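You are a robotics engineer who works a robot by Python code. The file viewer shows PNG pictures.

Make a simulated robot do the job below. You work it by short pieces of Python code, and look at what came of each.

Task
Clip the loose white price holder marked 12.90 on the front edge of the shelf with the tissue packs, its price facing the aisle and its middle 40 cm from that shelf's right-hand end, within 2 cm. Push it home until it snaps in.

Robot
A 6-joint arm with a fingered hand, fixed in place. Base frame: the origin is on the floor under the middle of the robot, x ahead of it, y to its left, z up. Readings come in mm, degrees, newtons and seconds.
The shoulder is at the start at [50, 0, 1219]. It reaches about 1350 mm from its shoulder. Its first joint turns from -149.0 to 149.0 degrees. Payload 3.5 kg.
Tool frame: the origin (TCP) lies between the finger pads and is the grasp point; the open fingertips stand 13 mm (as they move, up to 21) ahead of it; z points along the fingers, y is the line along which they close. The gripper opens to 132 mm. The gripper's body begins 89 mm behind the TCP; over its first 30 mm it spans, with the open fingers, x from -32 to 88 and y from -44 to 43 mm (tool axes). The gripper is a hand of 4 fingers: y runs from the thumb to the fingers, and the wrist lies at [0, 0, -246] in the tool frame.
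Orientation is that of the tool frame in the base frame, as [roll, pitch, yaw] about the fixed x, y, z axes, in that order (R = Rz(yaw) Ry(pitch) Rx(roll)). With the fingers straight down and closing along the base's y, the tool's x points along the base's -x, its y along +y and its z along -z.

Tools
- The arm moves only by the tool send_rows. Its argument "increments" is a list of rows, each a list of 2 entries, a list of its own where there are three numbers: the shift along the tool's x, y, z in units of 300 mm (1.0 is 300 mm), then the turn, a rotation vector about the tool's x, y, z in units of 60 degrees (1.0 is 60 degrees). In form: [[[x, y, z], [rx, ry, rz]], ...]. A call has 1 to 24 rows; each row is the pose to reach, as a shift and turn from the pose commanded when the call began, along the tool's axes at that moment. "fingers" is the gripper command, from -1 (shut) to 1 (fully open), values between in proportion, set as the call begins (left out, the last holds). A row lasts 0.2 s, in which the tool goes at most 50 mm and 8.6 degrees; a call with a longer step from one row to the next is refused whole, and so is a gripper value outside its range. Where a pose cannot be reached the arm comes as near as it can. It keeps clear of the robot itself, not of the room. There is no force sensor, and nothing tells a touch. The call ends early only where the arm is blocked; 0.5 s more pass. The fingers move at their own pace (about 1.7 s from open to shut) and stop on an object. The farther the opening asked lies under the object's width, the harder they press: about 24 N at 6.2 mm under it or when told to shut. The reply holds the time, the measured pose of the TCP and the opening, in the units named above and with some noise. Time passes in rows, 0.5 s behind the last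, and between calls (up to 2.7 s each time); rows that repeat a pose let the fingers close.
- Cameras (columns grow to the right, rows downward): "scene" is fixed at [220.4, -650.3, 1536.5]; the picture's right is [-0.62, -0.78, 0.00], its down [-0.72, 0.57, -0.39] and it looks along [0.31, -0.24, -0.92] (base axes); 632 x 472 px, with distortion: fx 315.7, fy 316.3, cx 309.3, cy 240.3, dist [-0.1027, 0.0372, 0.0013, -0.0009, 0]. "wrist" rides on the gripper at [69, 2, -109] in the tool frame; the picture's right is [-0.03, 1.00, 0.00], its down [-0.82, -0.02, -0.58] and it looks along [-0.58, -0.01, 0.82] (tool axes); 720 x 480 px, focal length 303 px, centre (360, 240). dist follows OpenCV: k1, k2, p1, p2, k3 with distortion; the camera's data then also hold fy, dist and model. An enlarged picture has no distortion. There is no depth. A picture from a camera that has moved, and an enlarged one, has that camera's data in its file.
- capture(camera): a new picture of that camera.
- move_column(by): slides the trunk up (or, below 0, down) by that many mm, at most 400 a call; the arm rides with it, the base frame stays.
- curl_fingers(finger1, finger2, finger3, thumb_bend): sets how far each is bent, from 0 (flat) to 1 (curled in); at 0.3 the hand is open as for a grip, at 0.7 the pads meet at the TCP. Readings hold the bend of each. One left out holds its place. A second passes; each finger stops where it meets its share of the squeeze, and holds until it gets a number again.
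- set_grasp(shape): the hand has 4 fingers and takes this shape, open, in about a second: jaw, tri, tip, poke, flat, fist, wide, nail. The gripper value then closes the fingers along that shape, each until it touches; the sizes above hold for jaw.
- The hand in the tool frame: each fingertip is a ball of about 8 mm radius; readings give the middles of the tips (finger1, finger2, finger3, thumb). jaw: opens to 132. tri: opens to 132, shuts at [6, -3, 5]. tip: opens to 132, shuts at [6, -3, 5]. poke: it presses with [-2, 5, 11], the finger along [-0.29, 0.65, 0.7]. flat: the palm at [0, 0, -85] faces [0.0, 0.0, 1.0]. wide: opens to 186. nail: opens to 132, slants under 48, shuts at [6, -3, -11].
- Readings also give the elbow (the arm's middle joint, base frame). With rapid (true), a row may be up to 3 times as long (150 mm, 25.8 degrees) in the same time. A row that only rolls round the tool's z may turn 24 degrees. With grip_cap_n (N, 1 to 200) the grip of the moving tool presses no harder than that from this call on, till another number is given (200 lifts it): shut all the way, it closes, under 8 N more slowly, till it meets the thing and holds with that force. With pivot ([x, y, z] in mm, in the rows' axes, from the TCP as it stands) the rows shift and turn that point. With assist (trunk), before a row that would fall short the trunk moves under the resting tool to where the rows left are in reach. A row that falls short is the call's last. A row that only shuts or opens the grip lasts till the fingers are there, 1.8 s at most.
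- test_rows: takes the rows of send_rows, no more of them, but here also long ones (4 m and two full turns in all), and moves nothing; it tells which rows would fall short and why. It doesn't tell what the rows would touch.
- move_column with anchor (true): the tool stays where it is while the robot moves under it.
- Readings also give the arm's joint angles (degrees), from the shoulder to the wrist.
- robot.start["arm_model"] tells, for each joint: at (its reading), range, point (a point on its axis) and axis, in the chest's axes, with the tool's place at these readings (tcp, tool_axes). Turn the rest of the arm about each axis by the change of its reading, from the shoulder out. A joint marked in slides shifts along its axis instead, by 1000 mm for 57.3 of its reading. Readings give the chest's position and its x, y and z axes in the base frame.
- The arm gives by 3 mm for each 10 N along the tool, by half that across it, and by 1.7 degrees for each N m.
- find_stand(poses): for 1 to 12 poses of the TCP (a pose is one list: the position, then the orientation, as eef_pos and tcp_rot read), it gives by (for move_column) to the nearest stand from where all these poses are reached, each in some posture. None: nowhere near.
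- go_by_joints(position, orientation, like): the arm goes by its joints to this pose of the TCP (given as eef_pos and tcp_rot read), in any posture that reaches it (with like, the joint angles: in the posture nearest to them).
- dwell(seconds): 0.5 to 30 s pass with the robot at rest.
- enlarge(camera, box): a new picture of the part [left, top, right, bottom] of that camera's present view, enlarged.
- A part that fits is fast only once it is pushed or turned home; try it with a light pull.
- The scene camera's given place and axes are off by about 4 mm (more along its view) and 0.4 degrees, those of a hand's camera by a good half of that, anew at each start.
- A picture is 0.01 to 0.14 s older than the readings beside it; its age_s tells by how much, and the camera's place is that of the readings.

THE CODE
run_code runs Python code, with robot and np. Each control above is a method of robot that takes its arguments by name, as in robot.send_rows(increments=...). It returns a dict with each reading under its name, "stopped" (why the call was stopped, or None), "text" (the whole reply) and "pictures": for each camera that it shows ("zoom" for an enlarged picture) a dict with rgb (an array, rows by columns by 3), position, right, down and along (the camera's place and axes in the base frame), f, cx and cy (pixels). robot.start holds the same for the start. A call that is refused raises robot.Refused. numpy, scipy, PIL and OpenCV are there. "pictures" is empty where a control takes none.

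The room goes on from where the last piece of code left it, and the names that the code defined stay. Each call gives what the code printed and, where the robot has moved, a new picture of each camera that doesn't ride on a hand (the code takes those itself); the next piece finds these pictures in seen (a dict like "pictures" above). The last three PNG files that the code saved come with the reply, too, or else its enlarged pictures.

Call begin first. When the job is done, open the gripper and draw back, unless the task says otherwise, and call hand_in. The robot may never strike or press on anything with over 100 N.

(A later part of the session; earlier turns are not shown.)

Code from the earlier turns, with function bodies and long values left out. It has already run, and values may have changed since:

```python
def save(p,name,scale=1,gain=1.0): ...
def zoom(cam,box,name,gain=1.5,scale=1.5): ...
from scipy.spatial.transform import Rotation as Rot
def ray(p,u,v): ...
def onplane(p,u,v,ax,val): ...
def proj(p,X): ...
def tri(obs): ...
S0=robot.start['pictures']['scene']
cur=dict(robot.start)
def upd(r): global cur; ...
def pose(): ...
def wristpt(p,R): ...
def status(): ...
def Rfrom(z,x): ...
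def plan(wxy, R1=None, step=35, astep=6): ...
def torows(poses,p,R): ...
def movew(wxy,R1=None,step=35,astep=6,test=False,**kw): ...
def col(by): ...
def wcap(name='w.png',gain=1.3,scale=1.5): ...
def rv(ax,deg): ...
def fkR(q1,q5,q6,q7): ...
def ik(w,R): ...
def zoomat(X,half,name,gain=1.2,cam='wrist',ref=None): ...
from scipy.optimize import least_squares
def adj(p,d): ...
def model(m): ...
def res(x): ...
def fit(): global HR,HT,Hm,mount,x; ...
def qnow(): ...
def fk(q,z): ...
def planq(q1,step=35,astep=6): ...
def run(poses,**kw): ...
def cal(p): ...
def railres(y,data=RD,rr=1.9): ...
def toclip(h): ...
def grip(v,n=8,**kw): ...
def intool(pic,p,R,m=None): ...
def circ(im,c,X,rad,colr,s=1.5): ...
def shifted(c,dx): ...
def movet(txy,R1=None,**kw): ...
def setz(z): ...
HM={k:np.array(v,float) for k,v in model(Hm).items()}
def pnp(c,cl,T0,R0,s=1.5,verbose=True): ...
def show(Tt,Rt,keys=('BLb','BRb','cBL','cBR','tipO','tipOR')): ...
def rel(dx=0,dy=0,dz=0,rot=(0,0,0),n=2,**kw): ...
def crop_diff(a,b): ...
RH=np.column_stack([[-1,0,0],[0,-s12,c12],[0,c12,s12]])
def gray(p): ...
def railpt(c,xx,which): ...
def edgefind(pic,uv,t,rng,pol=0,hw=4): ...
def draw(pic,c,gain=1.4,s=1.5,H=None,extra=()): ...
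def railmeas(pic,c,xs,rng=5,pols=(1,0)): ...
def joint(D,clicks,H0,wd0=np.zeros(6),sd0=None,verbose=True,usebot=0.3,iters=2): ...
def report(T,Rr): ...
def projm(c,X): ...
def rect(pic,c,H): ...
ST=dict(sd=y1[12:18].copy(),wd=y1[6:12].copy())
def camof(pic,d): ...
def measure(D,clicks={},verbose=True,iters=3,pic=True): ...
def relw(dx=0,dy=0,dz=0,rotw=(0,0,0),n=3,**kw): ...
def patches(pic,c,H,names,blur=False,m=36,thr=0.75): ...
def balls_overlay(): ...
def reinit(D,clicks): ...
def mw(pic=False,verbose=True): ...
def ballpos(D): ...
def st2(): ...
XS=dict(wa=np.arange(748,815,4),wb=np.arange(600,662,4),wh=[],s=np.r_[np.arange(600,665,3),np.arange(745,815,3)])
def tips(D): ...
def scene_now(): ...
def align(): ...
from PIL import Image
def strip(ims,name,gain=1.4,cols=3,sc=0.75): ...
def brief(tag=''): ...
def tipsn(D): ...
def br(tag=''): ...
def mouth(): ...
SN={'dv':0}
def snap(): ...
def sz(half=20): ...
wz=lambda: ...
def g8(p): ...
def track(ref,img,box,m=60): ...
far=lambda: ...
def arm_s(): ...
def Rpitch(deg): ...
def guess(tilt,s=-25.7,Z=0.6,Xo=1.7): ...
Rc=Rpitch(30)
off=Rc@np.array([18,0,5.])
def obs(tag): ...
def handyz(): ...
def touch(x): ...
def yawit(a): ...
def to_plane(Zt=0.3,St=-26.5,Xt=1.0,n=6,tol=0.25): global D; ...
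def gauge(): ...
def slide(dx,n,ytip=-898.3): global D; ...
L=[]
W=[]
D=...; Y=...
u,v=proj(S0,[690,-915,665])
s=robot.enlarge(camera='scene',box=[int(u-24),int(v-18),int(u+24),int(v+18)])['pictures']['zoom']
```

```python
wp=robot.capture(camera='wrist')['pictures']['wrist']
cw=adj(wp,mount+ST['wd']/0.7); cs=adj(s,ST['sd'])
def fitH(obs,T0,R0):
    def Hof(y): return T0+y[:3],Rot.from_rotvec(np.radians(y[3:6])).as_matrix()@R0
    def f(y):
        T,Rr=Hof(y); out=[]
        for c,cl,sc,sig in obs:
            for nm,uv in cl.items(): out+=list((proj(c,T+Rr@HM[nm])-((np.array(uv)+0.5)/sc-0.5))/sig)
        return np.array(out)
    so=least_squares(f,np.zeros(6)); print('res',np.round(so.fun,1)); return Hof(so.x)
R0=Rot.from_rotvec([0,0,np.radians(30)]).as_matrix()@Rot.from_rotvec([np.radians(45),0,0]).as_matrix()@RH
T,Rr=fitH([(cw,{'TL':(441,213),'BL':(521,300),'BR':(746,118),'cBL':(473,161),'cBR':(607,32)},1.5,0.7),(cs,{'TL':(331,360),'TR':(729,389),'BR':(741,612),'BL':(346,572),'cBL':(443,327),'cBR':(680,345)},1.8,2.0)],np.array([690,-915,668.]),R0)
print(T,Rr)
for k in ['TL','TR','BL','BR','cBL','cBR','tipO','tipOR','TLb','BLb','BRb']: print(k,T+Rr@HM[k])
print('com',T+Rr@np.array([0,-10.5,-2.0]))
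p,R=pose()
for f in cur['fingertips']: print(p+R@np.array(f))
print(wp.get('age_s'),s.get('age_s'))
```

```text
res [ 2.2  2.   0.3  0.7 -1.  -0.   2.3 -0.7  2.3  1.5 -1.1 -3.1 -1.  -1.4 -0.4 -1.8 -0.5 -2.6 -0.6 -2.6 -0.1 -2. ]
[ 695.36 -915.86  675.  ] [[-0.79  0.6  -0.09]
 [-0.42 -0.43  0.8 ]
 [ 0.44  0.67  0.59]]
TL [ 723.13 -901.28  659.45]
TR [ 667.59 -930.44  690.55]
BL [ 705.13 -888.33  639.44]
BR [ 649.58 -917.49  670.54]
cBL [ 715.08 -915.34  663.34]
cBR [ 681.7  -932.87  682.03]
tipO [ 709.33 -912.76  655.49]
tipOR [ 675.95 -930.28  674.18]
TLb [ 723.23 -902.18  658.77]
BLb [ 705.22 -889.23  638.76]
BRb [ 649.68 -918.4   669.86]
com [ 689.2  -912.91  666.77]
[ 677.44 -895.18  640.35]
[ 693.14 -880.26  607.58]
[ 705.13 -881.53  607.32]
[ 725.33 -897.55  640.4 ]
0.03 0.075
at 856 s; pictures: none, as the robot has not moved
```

```python
HT_,HR_=T,Rr
grip(0.45,n=7); st2()
col(-3.0); relw(dy=25,n=4); st2()
wcap('w.png',1.4,1.5)
u,v=proj(S0,[690,-915,665]); s=robot.enlarge(camera='scene',box=[int(u-24),int(v-18),int(u+24),int(v+18)])['pictures']['zoom']; save(s,'s.png',1.8,1.8)
```

```text
tcp [ 701.2 -883.7  626.1] rot [-179.8, -60.6, -90.6] chest z 747.6 tcp-chest -121.5 q [-51.2, -51.5, 153.7] gap 89.0 [[17.8, 50.6, 6.3], [-18.8, 53.0, 5.5], [-18.4, -52.9, 6.0], [18.5, -51.6, 5.9]]
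tcp [ 701.2 -860.4  624. ] rot [-179.8, -60.6, -90.6] chest z 745.1 tcp-chest -121.1 q [-51.6, -52.4, 154.4] gap 94.7 [[17.8, 55.6, 5.7], [-18.3, 55.7, 4.9], [-18.3, -54.6, 5.0], [18.3, -54.3, 4.6]]
at 861 s; pictures: scene, w.png, s.png
```

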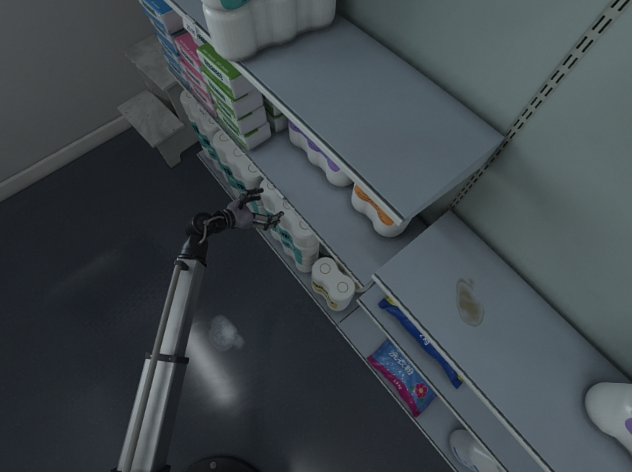

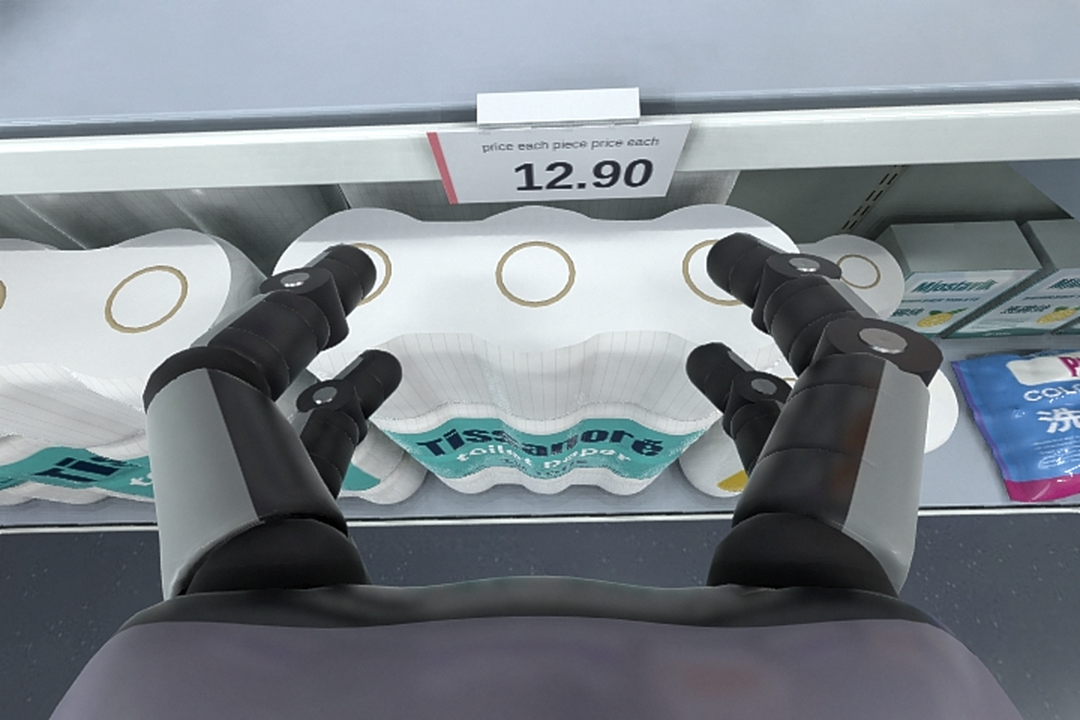

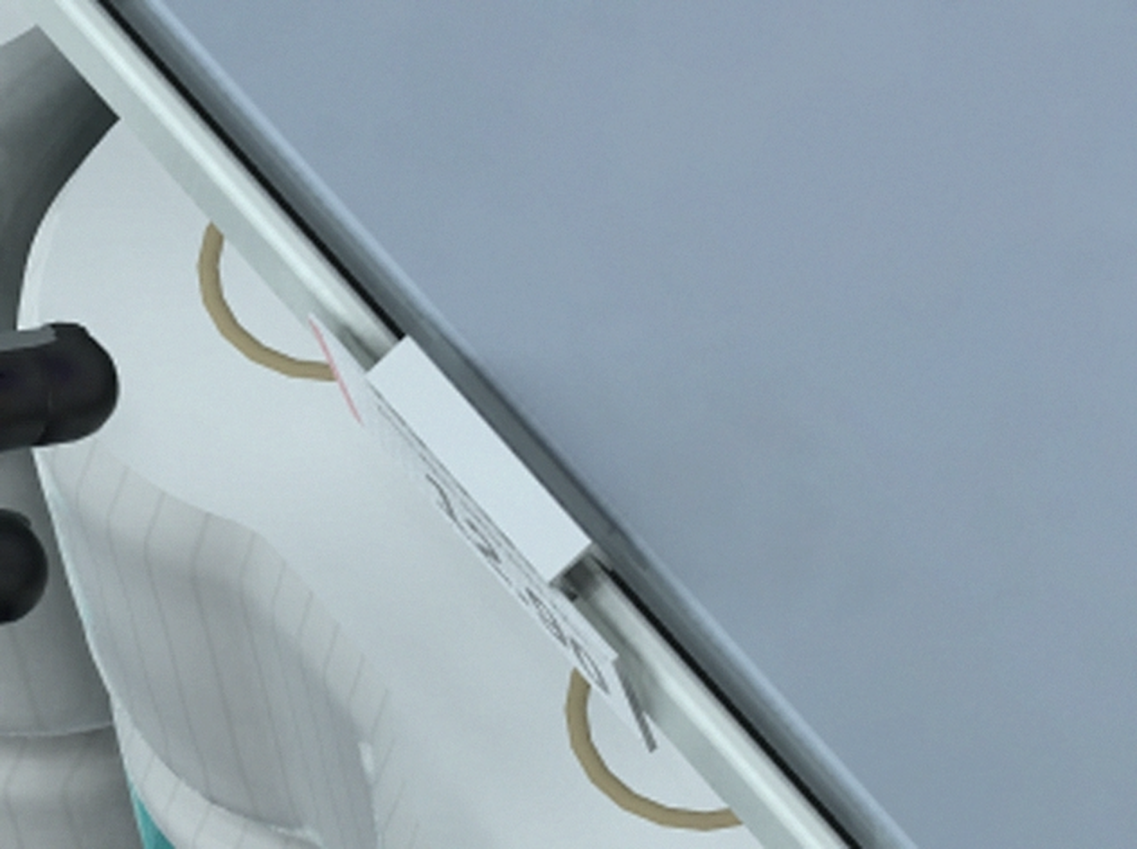

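```python
wp=robot.capture(camera='wrist')['pictures']['wrist']
cw=adj(wp,mount+ST['wd']/0.7); cs=adj(s,ST['sd'])
R0=Rot.from_rotvec([np.radians(-18),0,0]).as_matrix()@RH
T,Rr=fitH([(cw,{'TL':(427,132),'BL':(449,204),'BR':(667,198),'TR':(691,123),'cBL':(476,93),'cBR':(639,88)},1.5,0.7),(cs,{'TL':(309,317),'TR':(610,660),'BR':(651,751),'BL':(358,423),'cBL':(407,336),'cBR':(592,545)},1.8,2.0)],np.array([694,-902,662.]),R0)
report(T,Rr); ST['H']=(T,Rr)
relw(dy=-12,dx=-6); D=br('look'); D=br('look')
save(D['wh'],'w.png',1.4,1.4); save(D['s'],'s.png',1.5,1.6)
```

```text
res [ 1.8  1.7  3.4  1.4 -0.   0.7  2.8  1.4  3.7  2.5  1.5  1.7 -1.1 -4.7  0.  -3.9 -1.2 -3.4 -2.5 -6.3 -0.1 -4.7 -0.3 -5.1]
end -21 mouth y offset -1.13 back tip above rail -0.93 front tip -1.76 to seat 6.53
end 21 mouth y offset -1.01 back tip above rail -0.91 front tip -1.74 to seat 6.55
x 694.2858936222285 rot err (base xyz) [-18.85   0.05  -0.15]
look | mouth y offset -0.27 back tip above rail -1.75 front tip -2.66 to seat 5.63 | y2  -0.27 seat2  5.58 | x 694.8364637312544 rot [-19.64  -0.07  -0.01] | tip [ 695.08 -885.73  637.74] [ -0.22 -22.01  18.94] | cost 1.5  | tcp-chest -120.7
look | mouth y offset -0.26 back tip above rail -1.75 front tip -2.65 to seat 5.64 | y2  -0.26 seat2  5.59 | x 694.8184558071385 rot [-19.64  -0.07  -0.01] | tip [ 695.07 -885.72  637.74] [ -0.22 -22.01  18.94] | cost 1.4  | tcp-chest -120.7
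at 862 s; pictures: scene, w.png, s.png
```

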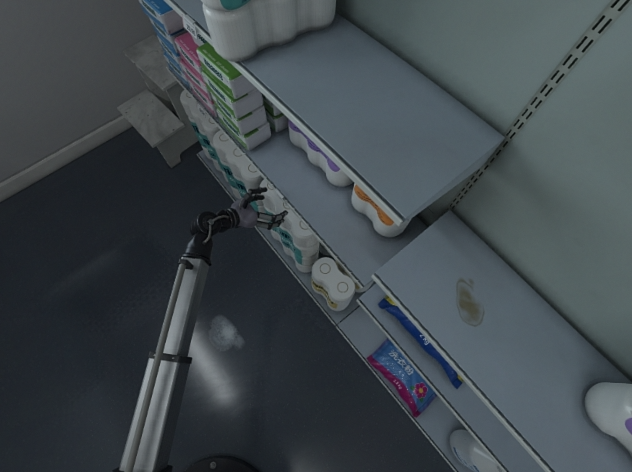

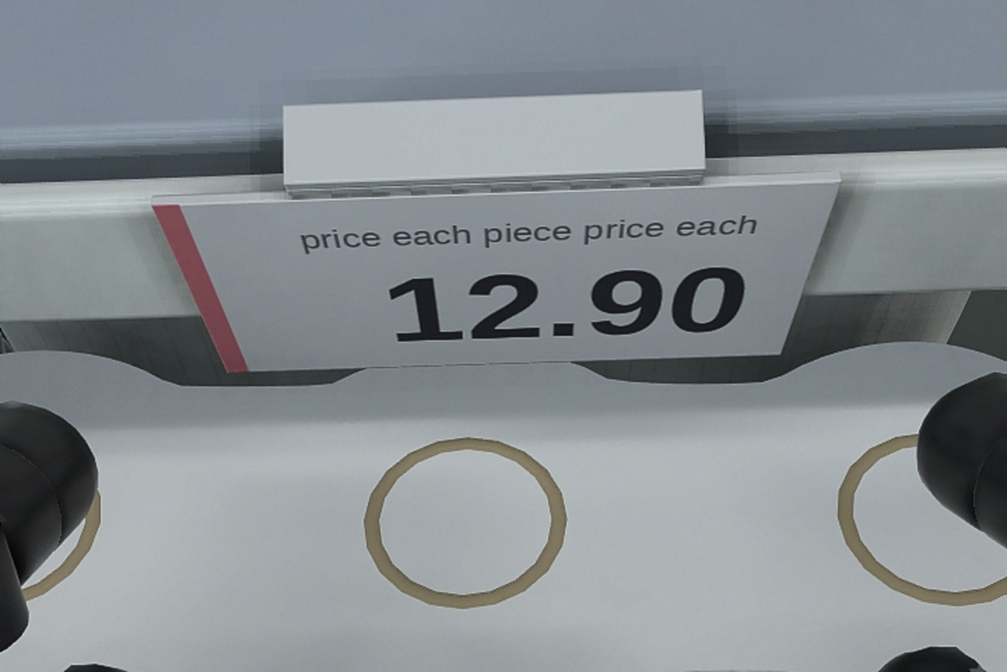

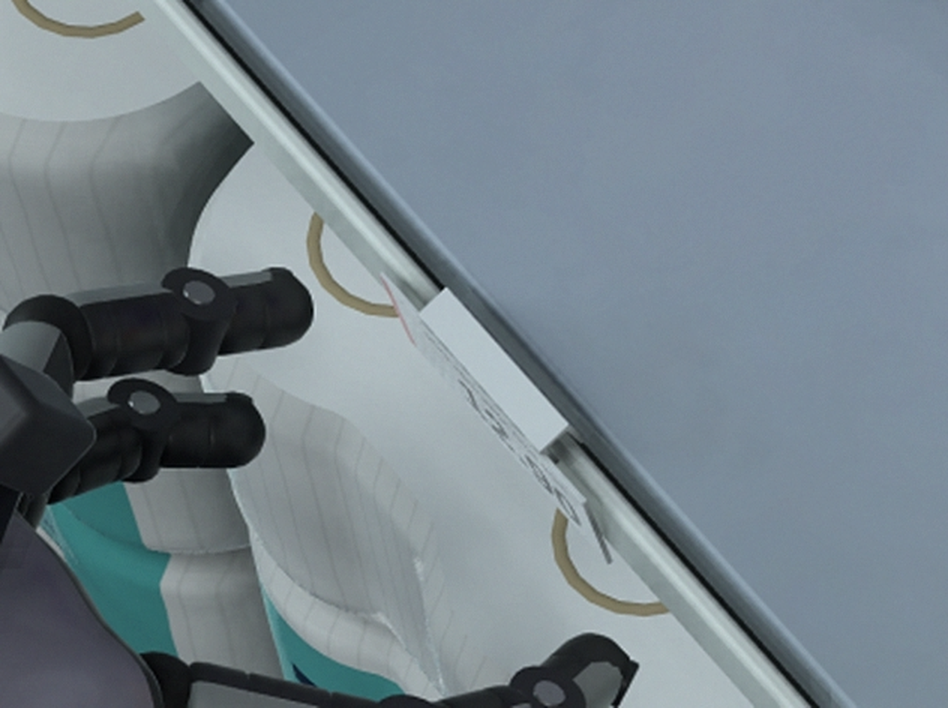

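```python
T,Rr=ST['H']; print('back top',T+Rr@np.array([0,3.85,-8.23]),'front top',T+Rr@np.array([0,2.08,-0.2]),'plate bottom',T+Rr@np.array([0,-29.87,0]))
Hrest=(T.copy(),Rr.copy())
relw(dy=6); p,R=pose(); X,Y=tipsn(D)
col(679.5-X[2]); grip(-1,n=10,grip_cap_n=200)
movet([T[0]-0.5,-900.0-off[1]],Rc); st2()
SN['dv']=45
XS['wa']=np.arange(745,812,4); XS['wb']=np.arange(580,645,4)
ST['H']=Hrest; D=br('over'); 
strip([D['wa'],D['wb'],D['wh']],'w.png',cols=2); save(sz(),'s.png',1.5,1.9)
```

```text
back top [ 694.81 -909.21  666.98] front top [ 694.82 -901.49  664.16] plate bottom [ 694.85 -905.54  632.47]
tcp [ 696.3 -886.1  663.8] rot [179.4, -59.5, -89.3] chest z 788.7 tcp-chest -124.9 q [-49.6, -51.5, 151.8] gap 0.2 [[17.3, 2.4, 4.9], [-17.1, 4.7, 4.7], [-17.6, -5.3, 4.9], [18.8, -5.3, 5.2]]
over | mouth y offset -24.30 back tip above rail -10.23 front tip -10.73 to seat -2.49 | y2  -24.0 seat2  0.72 | x 696.9875247045746 rot [-15.51   4.41   0.24] | tip [ 695.91 -900.37  675.47] [ 2.73 20.96 24.27] | cost 0.6  | tcp-chest -124.9
at 870 s; pictures: scene, w.png, s.png
```

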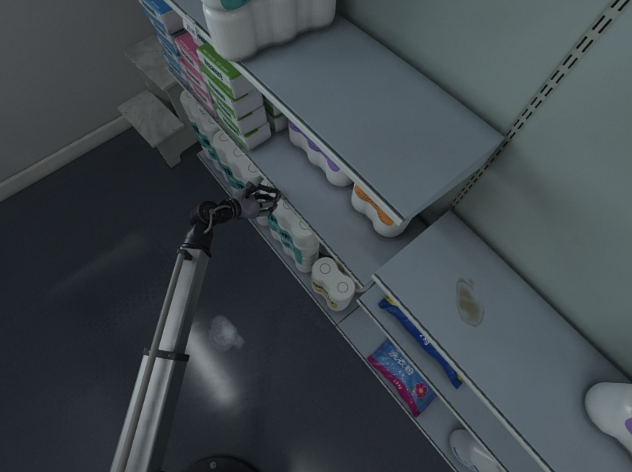

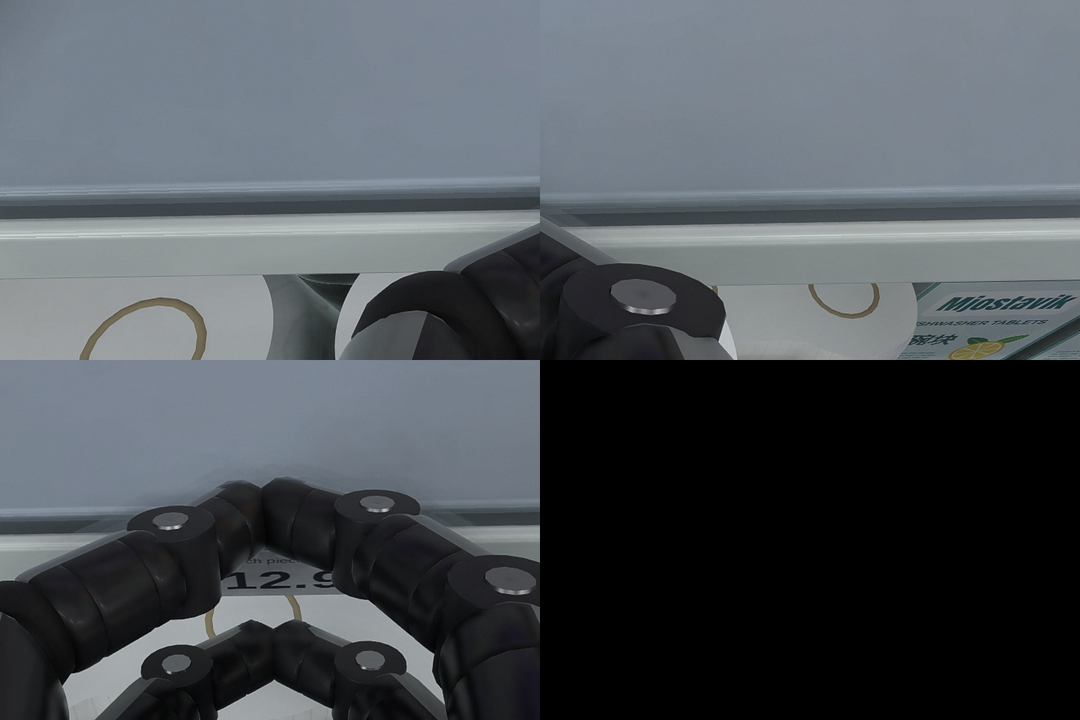

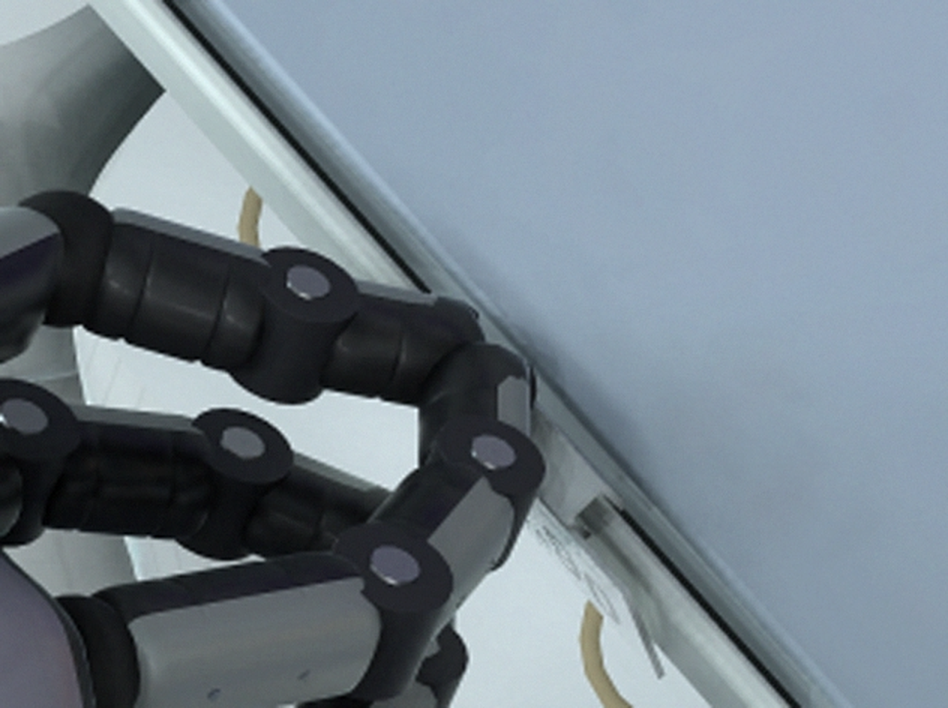

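```python
st2(); print(gauge())
s_ref=sz(); w_ref=wz(); L=[]; W=[]; tot=0
print(s_ref['rgb'].shape,w_ref['rgb'].shape)
strip([s_ref],'a.png',cols=1,sc=1.0); strip([w_ref],'b.png',cols=1,sc=1.0)
w=robot.capture(camera='wrist')['pictures']['wrist']; Image.fromarray(w['rgb']).save('c.png')
```

```text
tcp [ 696.3 -886.1  663.8] rot [179.4, -59.5, -89.3] chest z 788.7 tcp-chest -124.9 q [-49.6, -51.5, 151.8] gap 0.2 [[17.3, 2.4, 4.9], [-17.1, 4.7, 4.7], [-17.6, -5.3, 4.9], [18.8, -5.3, 5.2]]
-7.07e-05
(472, 632, 3) (480, 720, 3)
at 870 s; pictures: a.png, b.png, c.png
```

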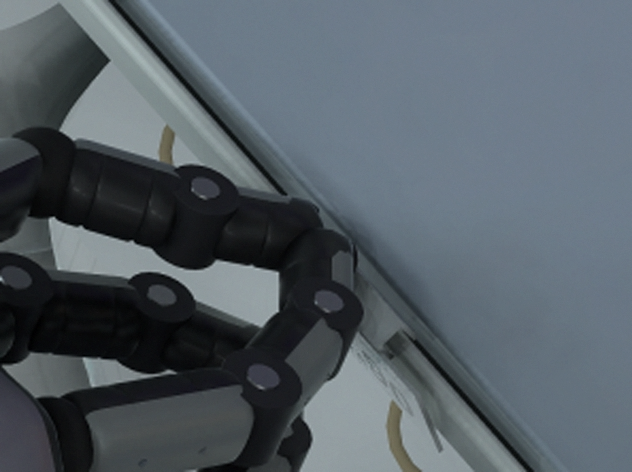

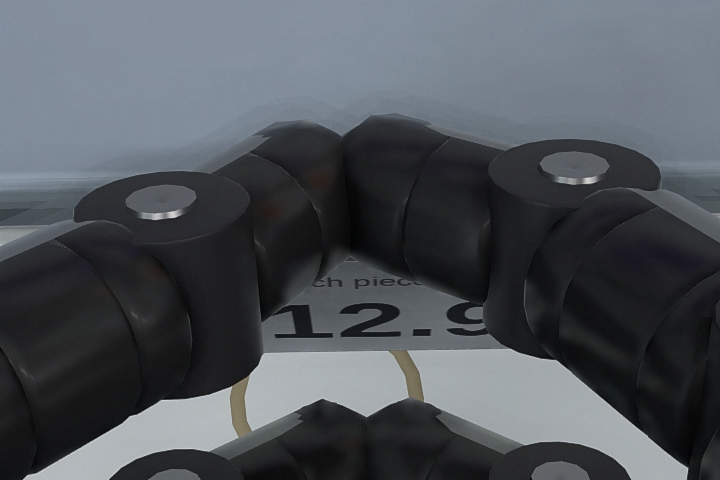

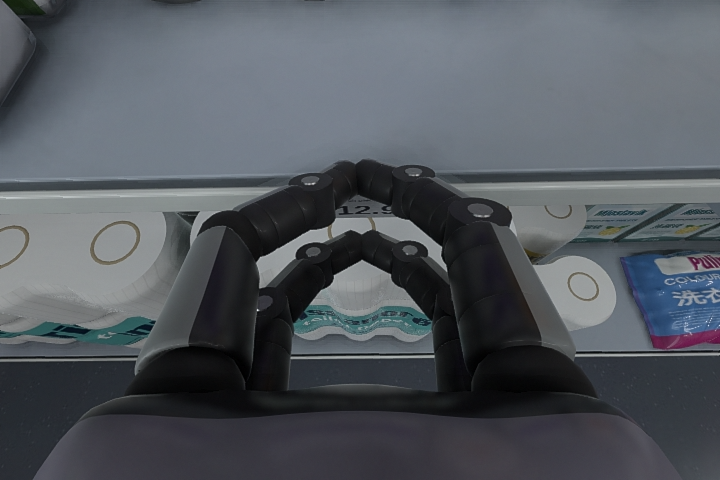

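```python
def obs(tag):
    s,w=sz(),wz(); L.append(s); W.append(w); p,R=pose()
    print(tag,'tot %.1f'%tot,'tcp',p,cur['tcp_rot'],'gauge %.4f'%gauge(),'| plate corner',track(s_ref,s,[415,410,460,460],25),'clip end',track(s_ref,s,[378,322,420,362],20),'f1',track(s_ref,s,[305,280,350,320],30),cur['stopped'])
for k in range(3):
    col(-1.5); tot+=1.5; obs('d')
strip(L[-3:]+[],'a.png',cols=3,sc=0.75); strip(W[-3:],'b.png',cols=3,sc=0.7)
```

```text
d tot 1.5 tcp [ 693.6 -885.9  662.2] [179.5, -59.5, -89.4] gauge 0.0000 | plate corner [-0.   -0.02  1.  ] clip end [0.12 0.03 0.98] f1 [7.96 6.57 0.98] None
d tot 3.0 tcp [ 694.2 -885.6  662.2] [179.5, -59.5, -89.4] gauge 0.0002 | plate corner [-0.07  0.19  1.  ] clip end [0.2  0.16 0.97] f1 [5.86 9.84 0.98] None
d tot 4.5 tcp [ 693.  -886.6  660.8] [179.4, -59.9, -89.3] gauge 0.0004 | plate corner [15.94 12.    0.59] clip end [1.23 0.73 0.91] f1 [ 5.63 13.25  0.98] None
at 873 s; pictures: scene, a.png, b.png
```

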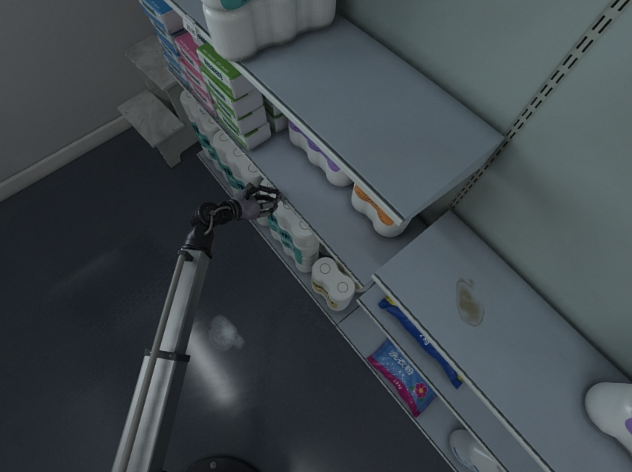

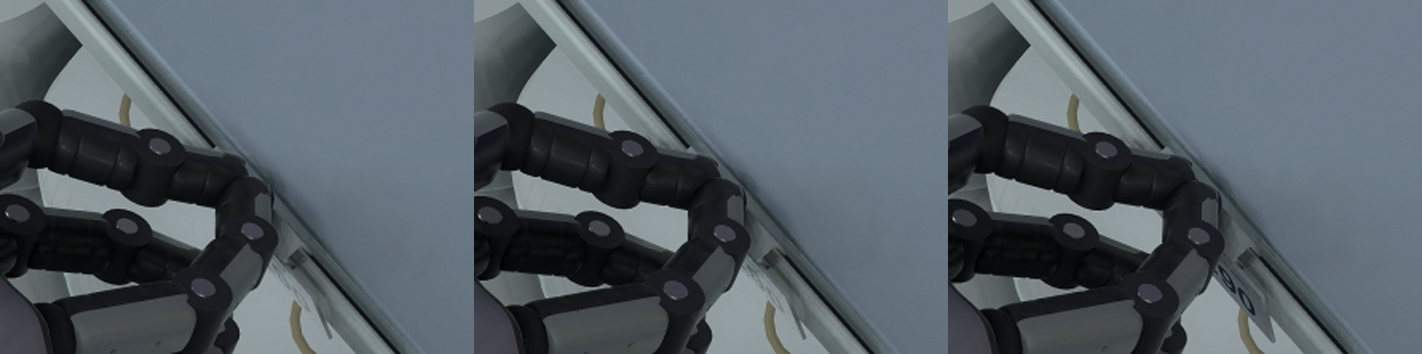

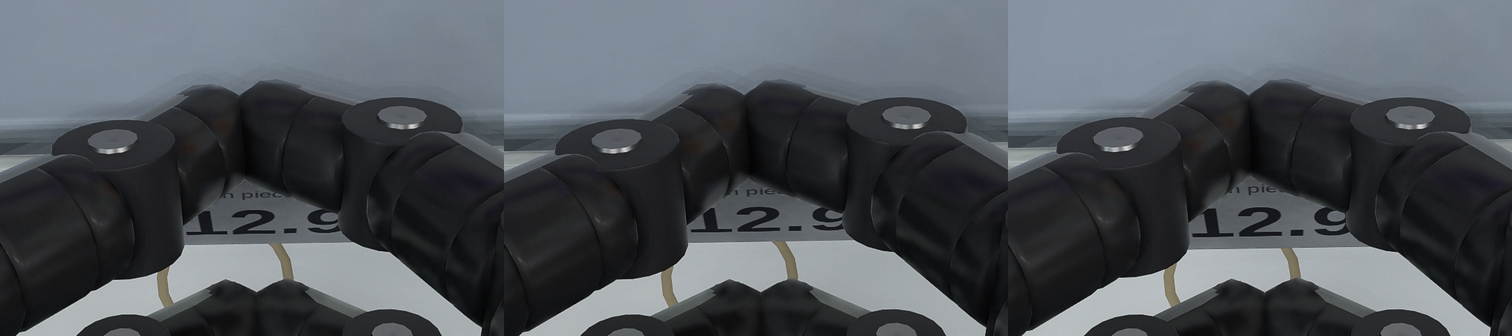

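```python
relw(dy=-1.0); obs('y')
for k in range(2):
    col(-1.5); tot+=1.5; obs('d')
strip(L[-3:]+[],'a.png',cols=3,sc=0.9); strip(W[-3:],'b.png',cols=3,sc=0.7)
```

```text
y tot 4.5 tcp [ 694.  -885.7  659. ] [179.5, -59.6, -89.5] gauge 0.0001 | plate corner [11.23 12.    0.78] clip end [6.41 6.78 0.68] f1 [ 7.65 13.03  0.99] None
d tot 6.0 tcp [ 693.8 -886.1  657.5] [179.5, -59.4, -89.3] gauge 0.0000 | plate corner [11.45 12.    0.78] clip end [6.39 6.86 0.66] f1 [13.03 14.85  0.99] None
d tot 7.5 tcp [ 694.3 -886.7  657.1] [179.4, -59.4, -89.2] gauge 0.0000 | plate corner [11.45 12.    0.77] clip end [6.51 7.38 0.66] f1 [10.92 19.27  0.99] None
at 875 s; pictures: scene, a.png, b.png
```

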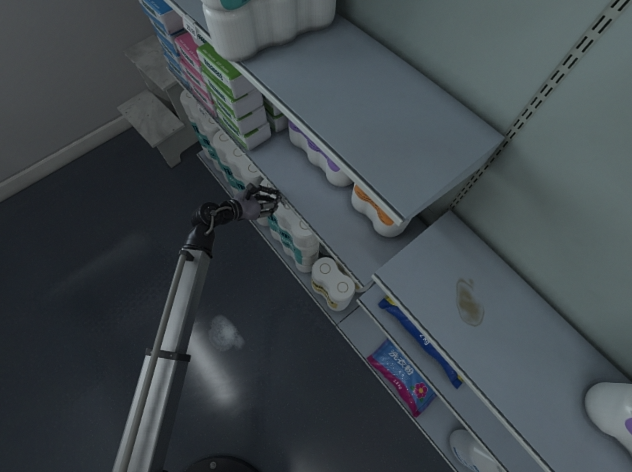

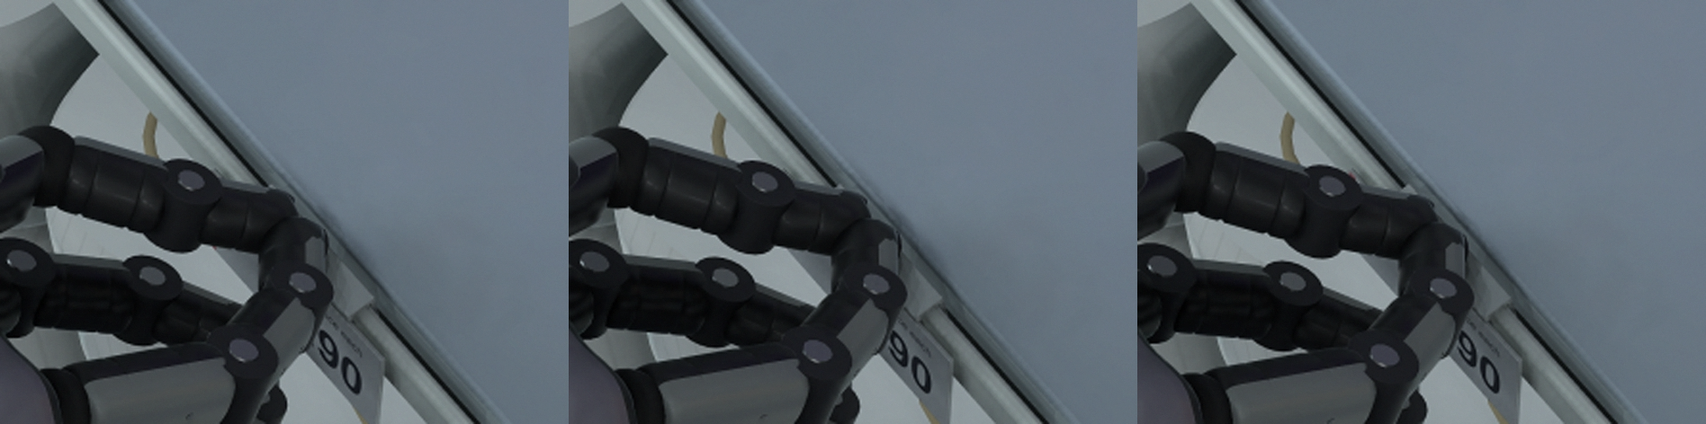

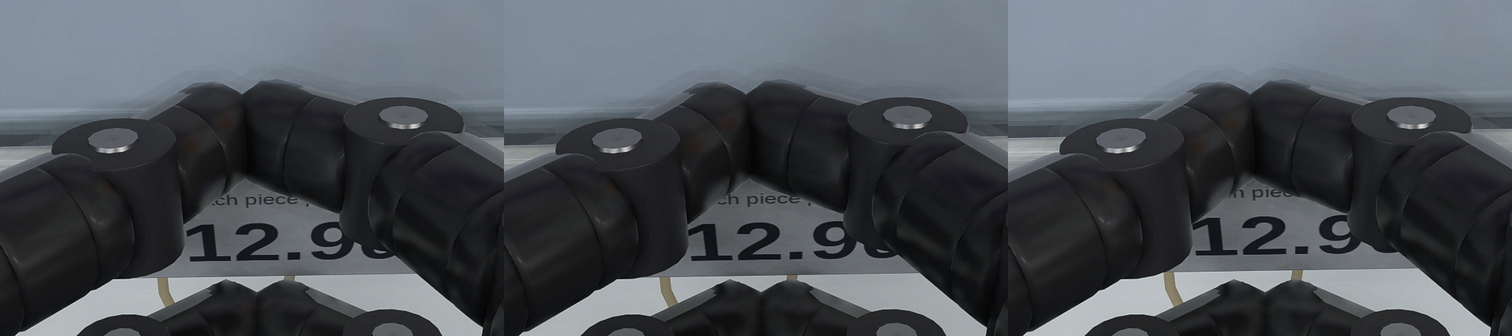

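```python
relw(dy=-2.0); s_ref=sz(); w_ref=wz()
def obs(tag):
    s,w=sz(),wz(); L.append(s); W.append(w); p,R=pose()
    print(tag,'tot %.1f'%tot,'tcp',p,cur['tcp_rot'],'gauge %.4f'%gauge(),'| plate 90',track(s_ref,s,[362,375,410,445],15),'clip end',track(s_ref,s,[385,315,425,358],10),'f1',track(s_ref,s,[320,292,365,335],30),cur['stopped'])
obs('y')
for k in range(4):
    col(-1.5); tot+=1.5; obs('d')
strip(L[-5:]+[],'a.png',cols=3,sc=0.9); strip(W[-3:],'b.png',cols=3,sc=0.7)
```

```text
y tot 7.5 tcp [ 693.8 -889.2  656.7] [179.3, -59.5, -89.3] gauge 0.0000 | plate 90 [-0.01  0.02  1.  ] clip end [0.01 0.02 1.  ] f1 [-0.02 -0.01  1.  ] None
d tot 9.0 tcp [ 695.3 -888.3  656.3] [179.3, -59.5, -89.3] gauge 0.0001 | plate 90 [-5.61  3.44  0.86] clip end [0.11 0.04 0.96] f1 [2.99 0.9  0.99] None
d tot 10.5 tcp [ 695.1 -888.4  656. ] [179.2, -59.9, -89.1] gauge 0.0007 | plate 90 [-5.43  3.99  0.86] clip end [0.13 0.1  0.96] f1 [2.93 2.27 0.99] None
d tot 12.0 tcp [ 695.  -888.4  656. ] [179.4, -59.7, -89.1] gauge 0.0009 | plate 90 [-5.46  4.03  0.86] clip end [0.12 0.13 0.95] f1 [3.05 2.32 0.98] None
d tot 13.5 tcp [ 693.6 -889.4  654.6] [179.2, -60.3, -88.9] gauge 0.0016 | plate 90 [-5.45  4.13  0.86] clip end [0.09 0.18 0.95] f1 [3.24 3.5  0.98] None
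at 878 s; pictures: scene, a.png, b.png
```

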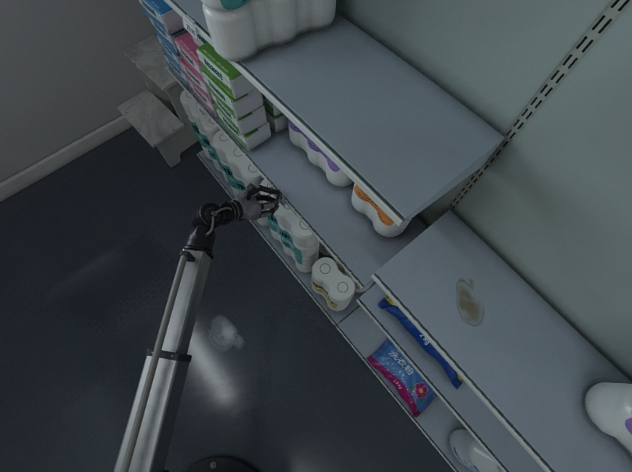

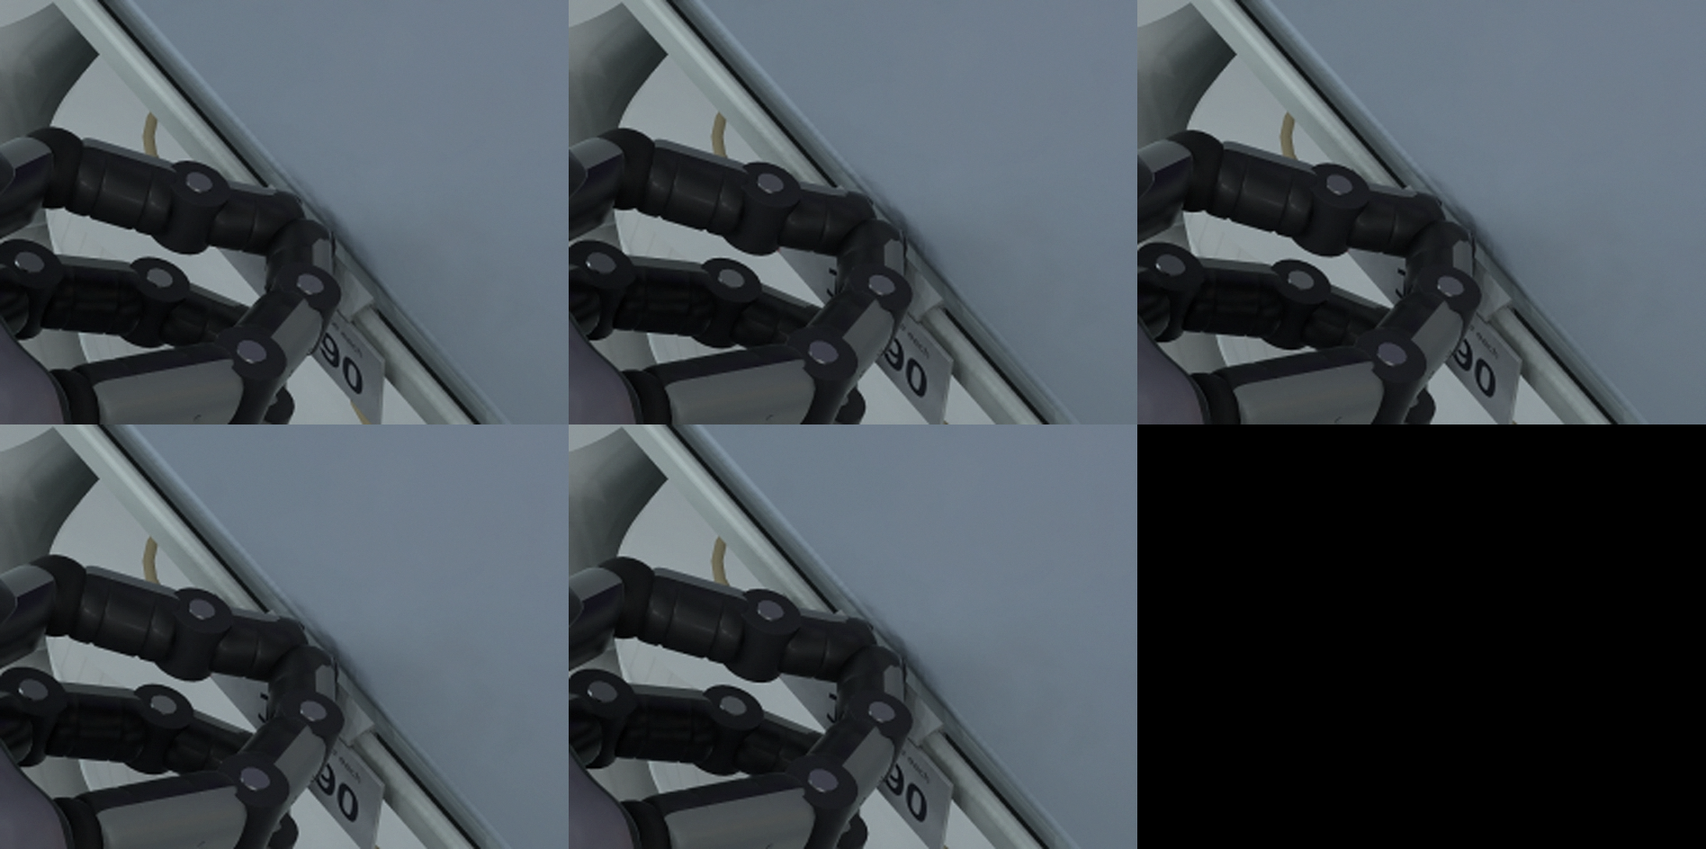

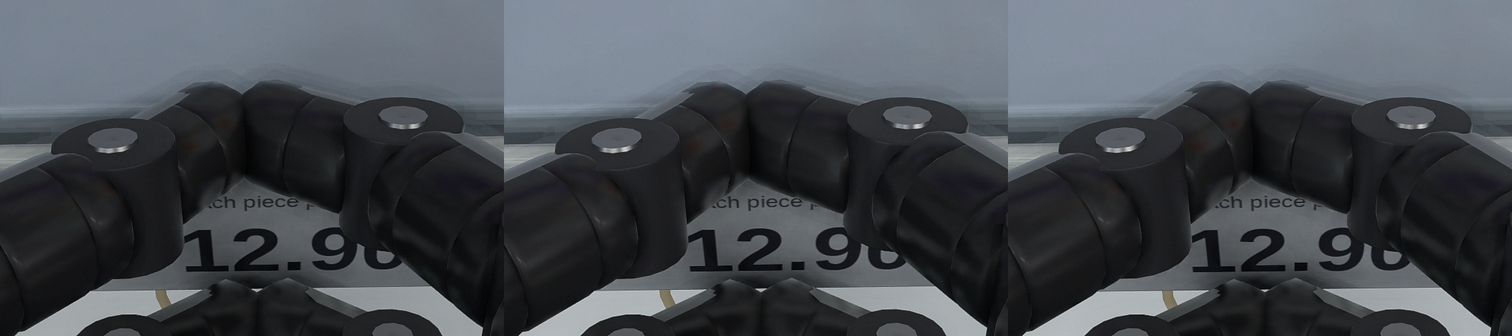

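```python
for k in range(4):
    if gauge()>0.0024: break
    col(-1.5); tot+=1.5; obs('d')
robot.dwell(seconds=1.0)
for k in range(4):
    col(3.5); tot-=3.5; obs('u')
strip(L[-6:]+[],'a.png',cols=3,sc=0.9); strip(W[-3:],'b.png',cols=3,sc=0.7)
```

```text
d tot 15.0 tcp [ 693.4 -889.5  654.4] [179.1, -60.7, -88.8] gauge 0.0021 | plate 90 [-5.44  4.2   0.86] clip end [0.13 0.19 0.95] f1 [3.29 4.34 0.98] None
d tot 16.5 tcp [ 693.6 -889.5  654.4] [178.9, -60.6, -88.8] gauge 0.0023 | plate 90 [-5.57  3.82  0.86] clip end [0.1  0.18 0.95] f1 [3.3  4.12 0.99] None
d tot 18.0 tcp [ 693.5 -889.6  654.1] [179.0, -61.1, -89.0] gauge 0.0026 | plate 90 [-5.6   3.84  0.86] clip end [0.09 0.16 0.95] f1 [3.08 5.51 0.97] None
u tot 14.5 tcp [ 693.6 -889.5  654.3] [179.0, -60.9, -89.2] gauge 0.0016 | plate 90 [-5.48  4.12  0.86] clip end [0.08 0.18 0.95] f1 [2.45 5.01 0.98] None
u tot 11.0 tcp [ 693.6 -889.3  654.5] [179.2, -60.5, -89.5] gauge 0.0006 | plate 90 [-5.44  3.97  0.87] clip end [0.07 0.16 0.95] f1 [2.4  4.1  0.99] None
u tot 7.5 tcp [ 693.3 -887.7  655.8] [179.4, -59.7, -89.6] gauge 0.0000 | plate 90 [-0.7  -1.05  0.99] clip end [-0.09 -0.36  0.97] f1 [1.81 1.28 0.98] None
u tot 4.0 tcp [ 693.5 -887.4  659. ] [179.4, -60.0, -89.6] gauge 0.0000 | plate 90 [-0.71 -1.01  0.99] clip end [-0.77 -0.95  0.98] f1 [ 0.4  -4.91  0.98] None
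at 883 s; pictures: scene, a.png, b.png
```

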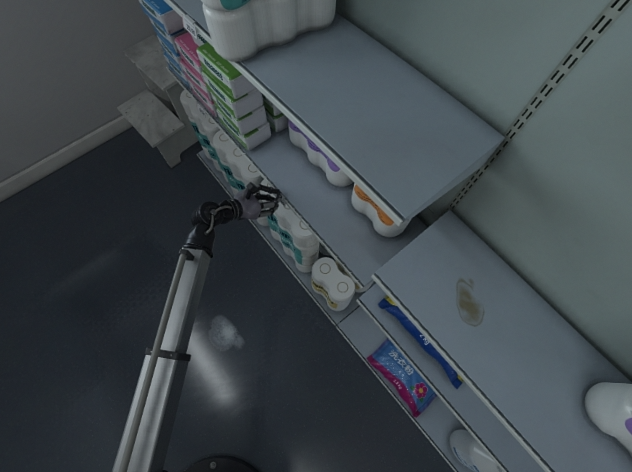

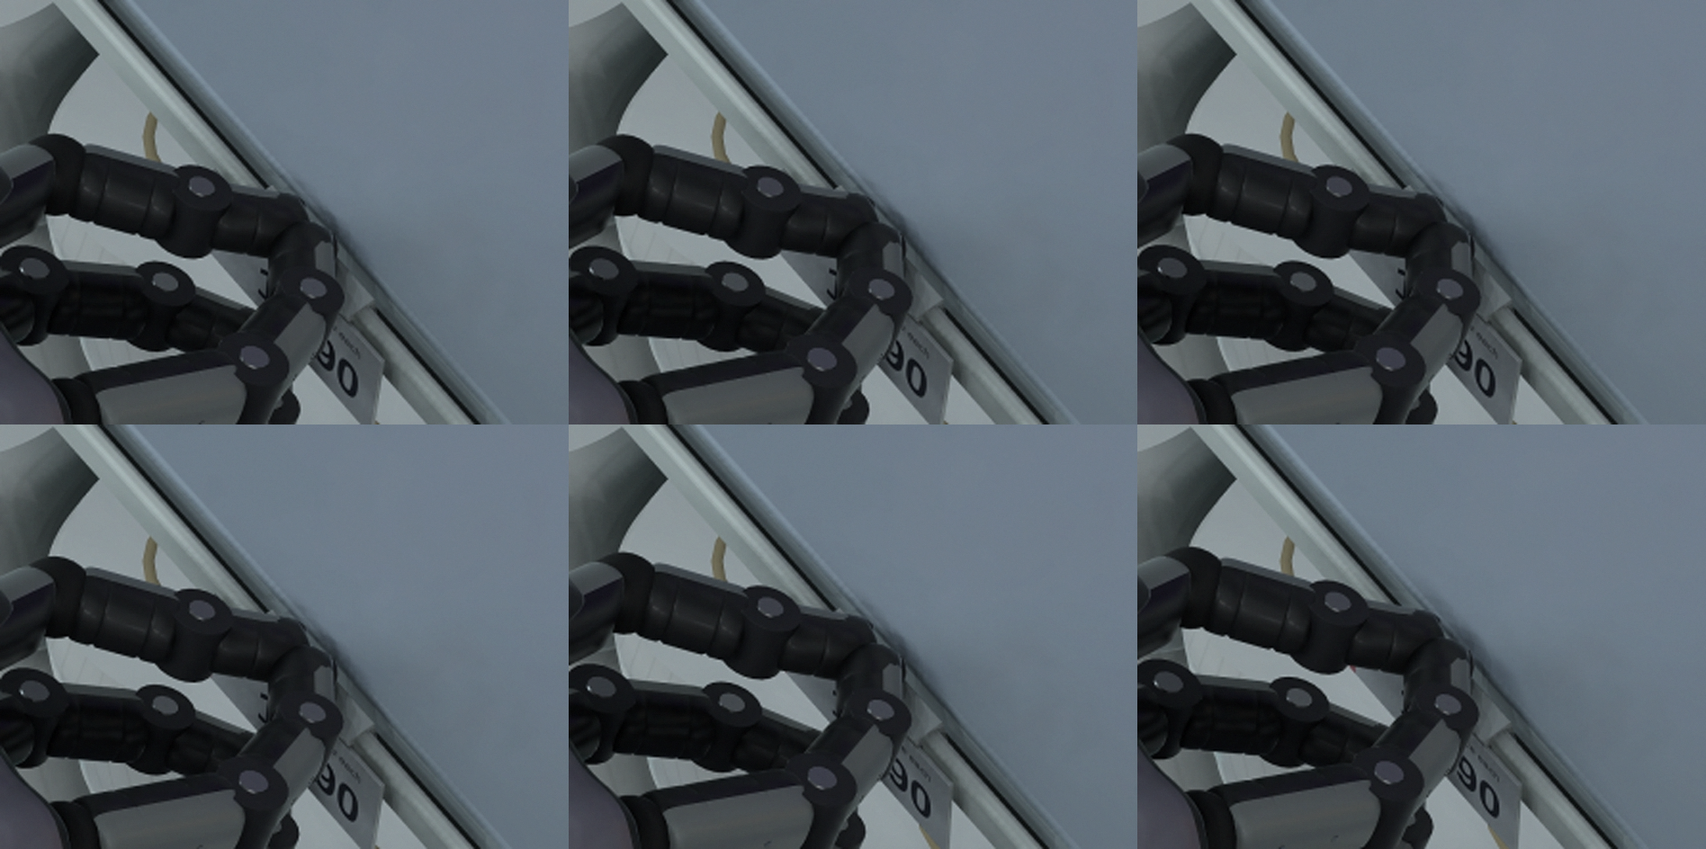

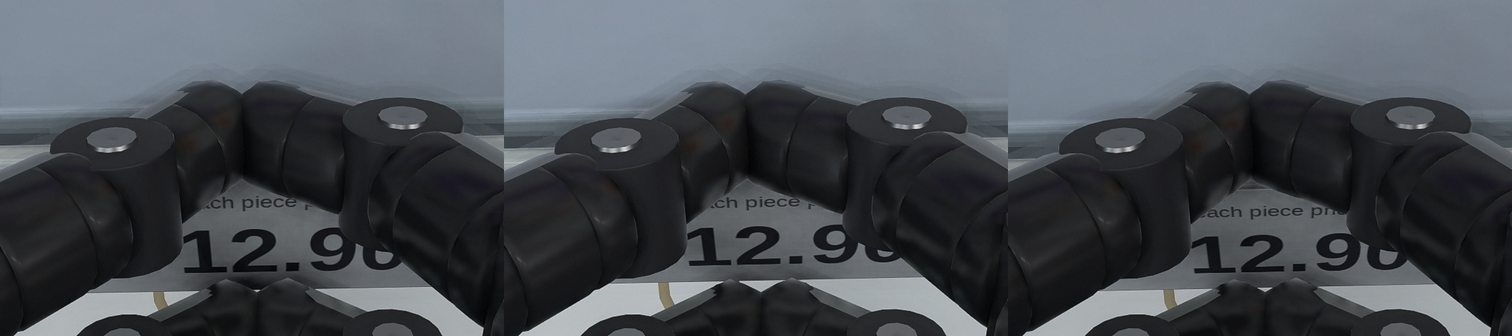

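```python
col(3); relw(dy=14); grip(0.33); SN['dv']=0
p,R=pose(); tp=p+R@np.array([18,0,5.]); print(tp)
```

```text
[ 694.33 -888.15  676.27]
at 887 s; pictures: scene
```

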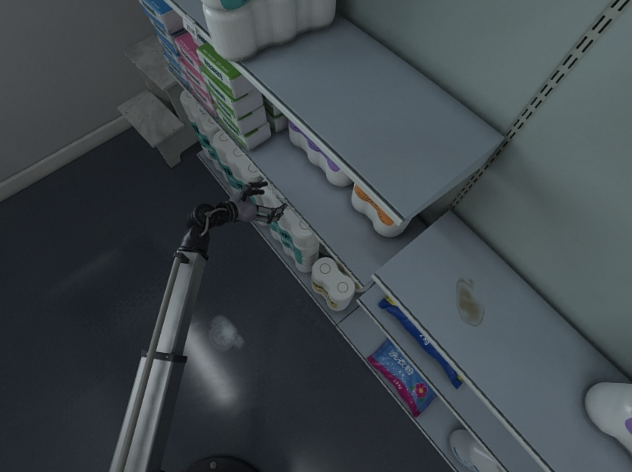

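```python
col(-42)
ST['H']=(np.array([694.8,-903.8,658.0]),RH.copy()); ST['wd']=np.zeros(6)
D=br('m1'); D=br('m2')
strip([sz()],'a.png',cols=1,sc=1.0); strip([wz()],'b.png',cols=1,sc=1.0)
```

```text
m1 | mouth y offset -0.25 back tip above rail -8.52 front tip -7.93 to seat 0.06 | y2  -0.28 seat2  0.01 | x 694.8522573610302 rot [-4.51 -0.07  0.04] | tip [ 694.16 -888.58  633.88] [  0.71 -25.5   11.44] | cost 1.4  | tcp-chest -124.0
m2 | mouth y offset -0.25 back tip above rail -8.52 front tip -7.93 to seat 0.06 | y2  -0.28 seat2  0.01 | x 694.8489385562403 rot [-4.51 -0.07  0.04] | tip [ 694.16 -888.58  633.88] [  0.71 -25.49  11.44] | cost 1.4  | tcp-chest -124.0
at 888 s; pictures: scene, a.png, b.png
```

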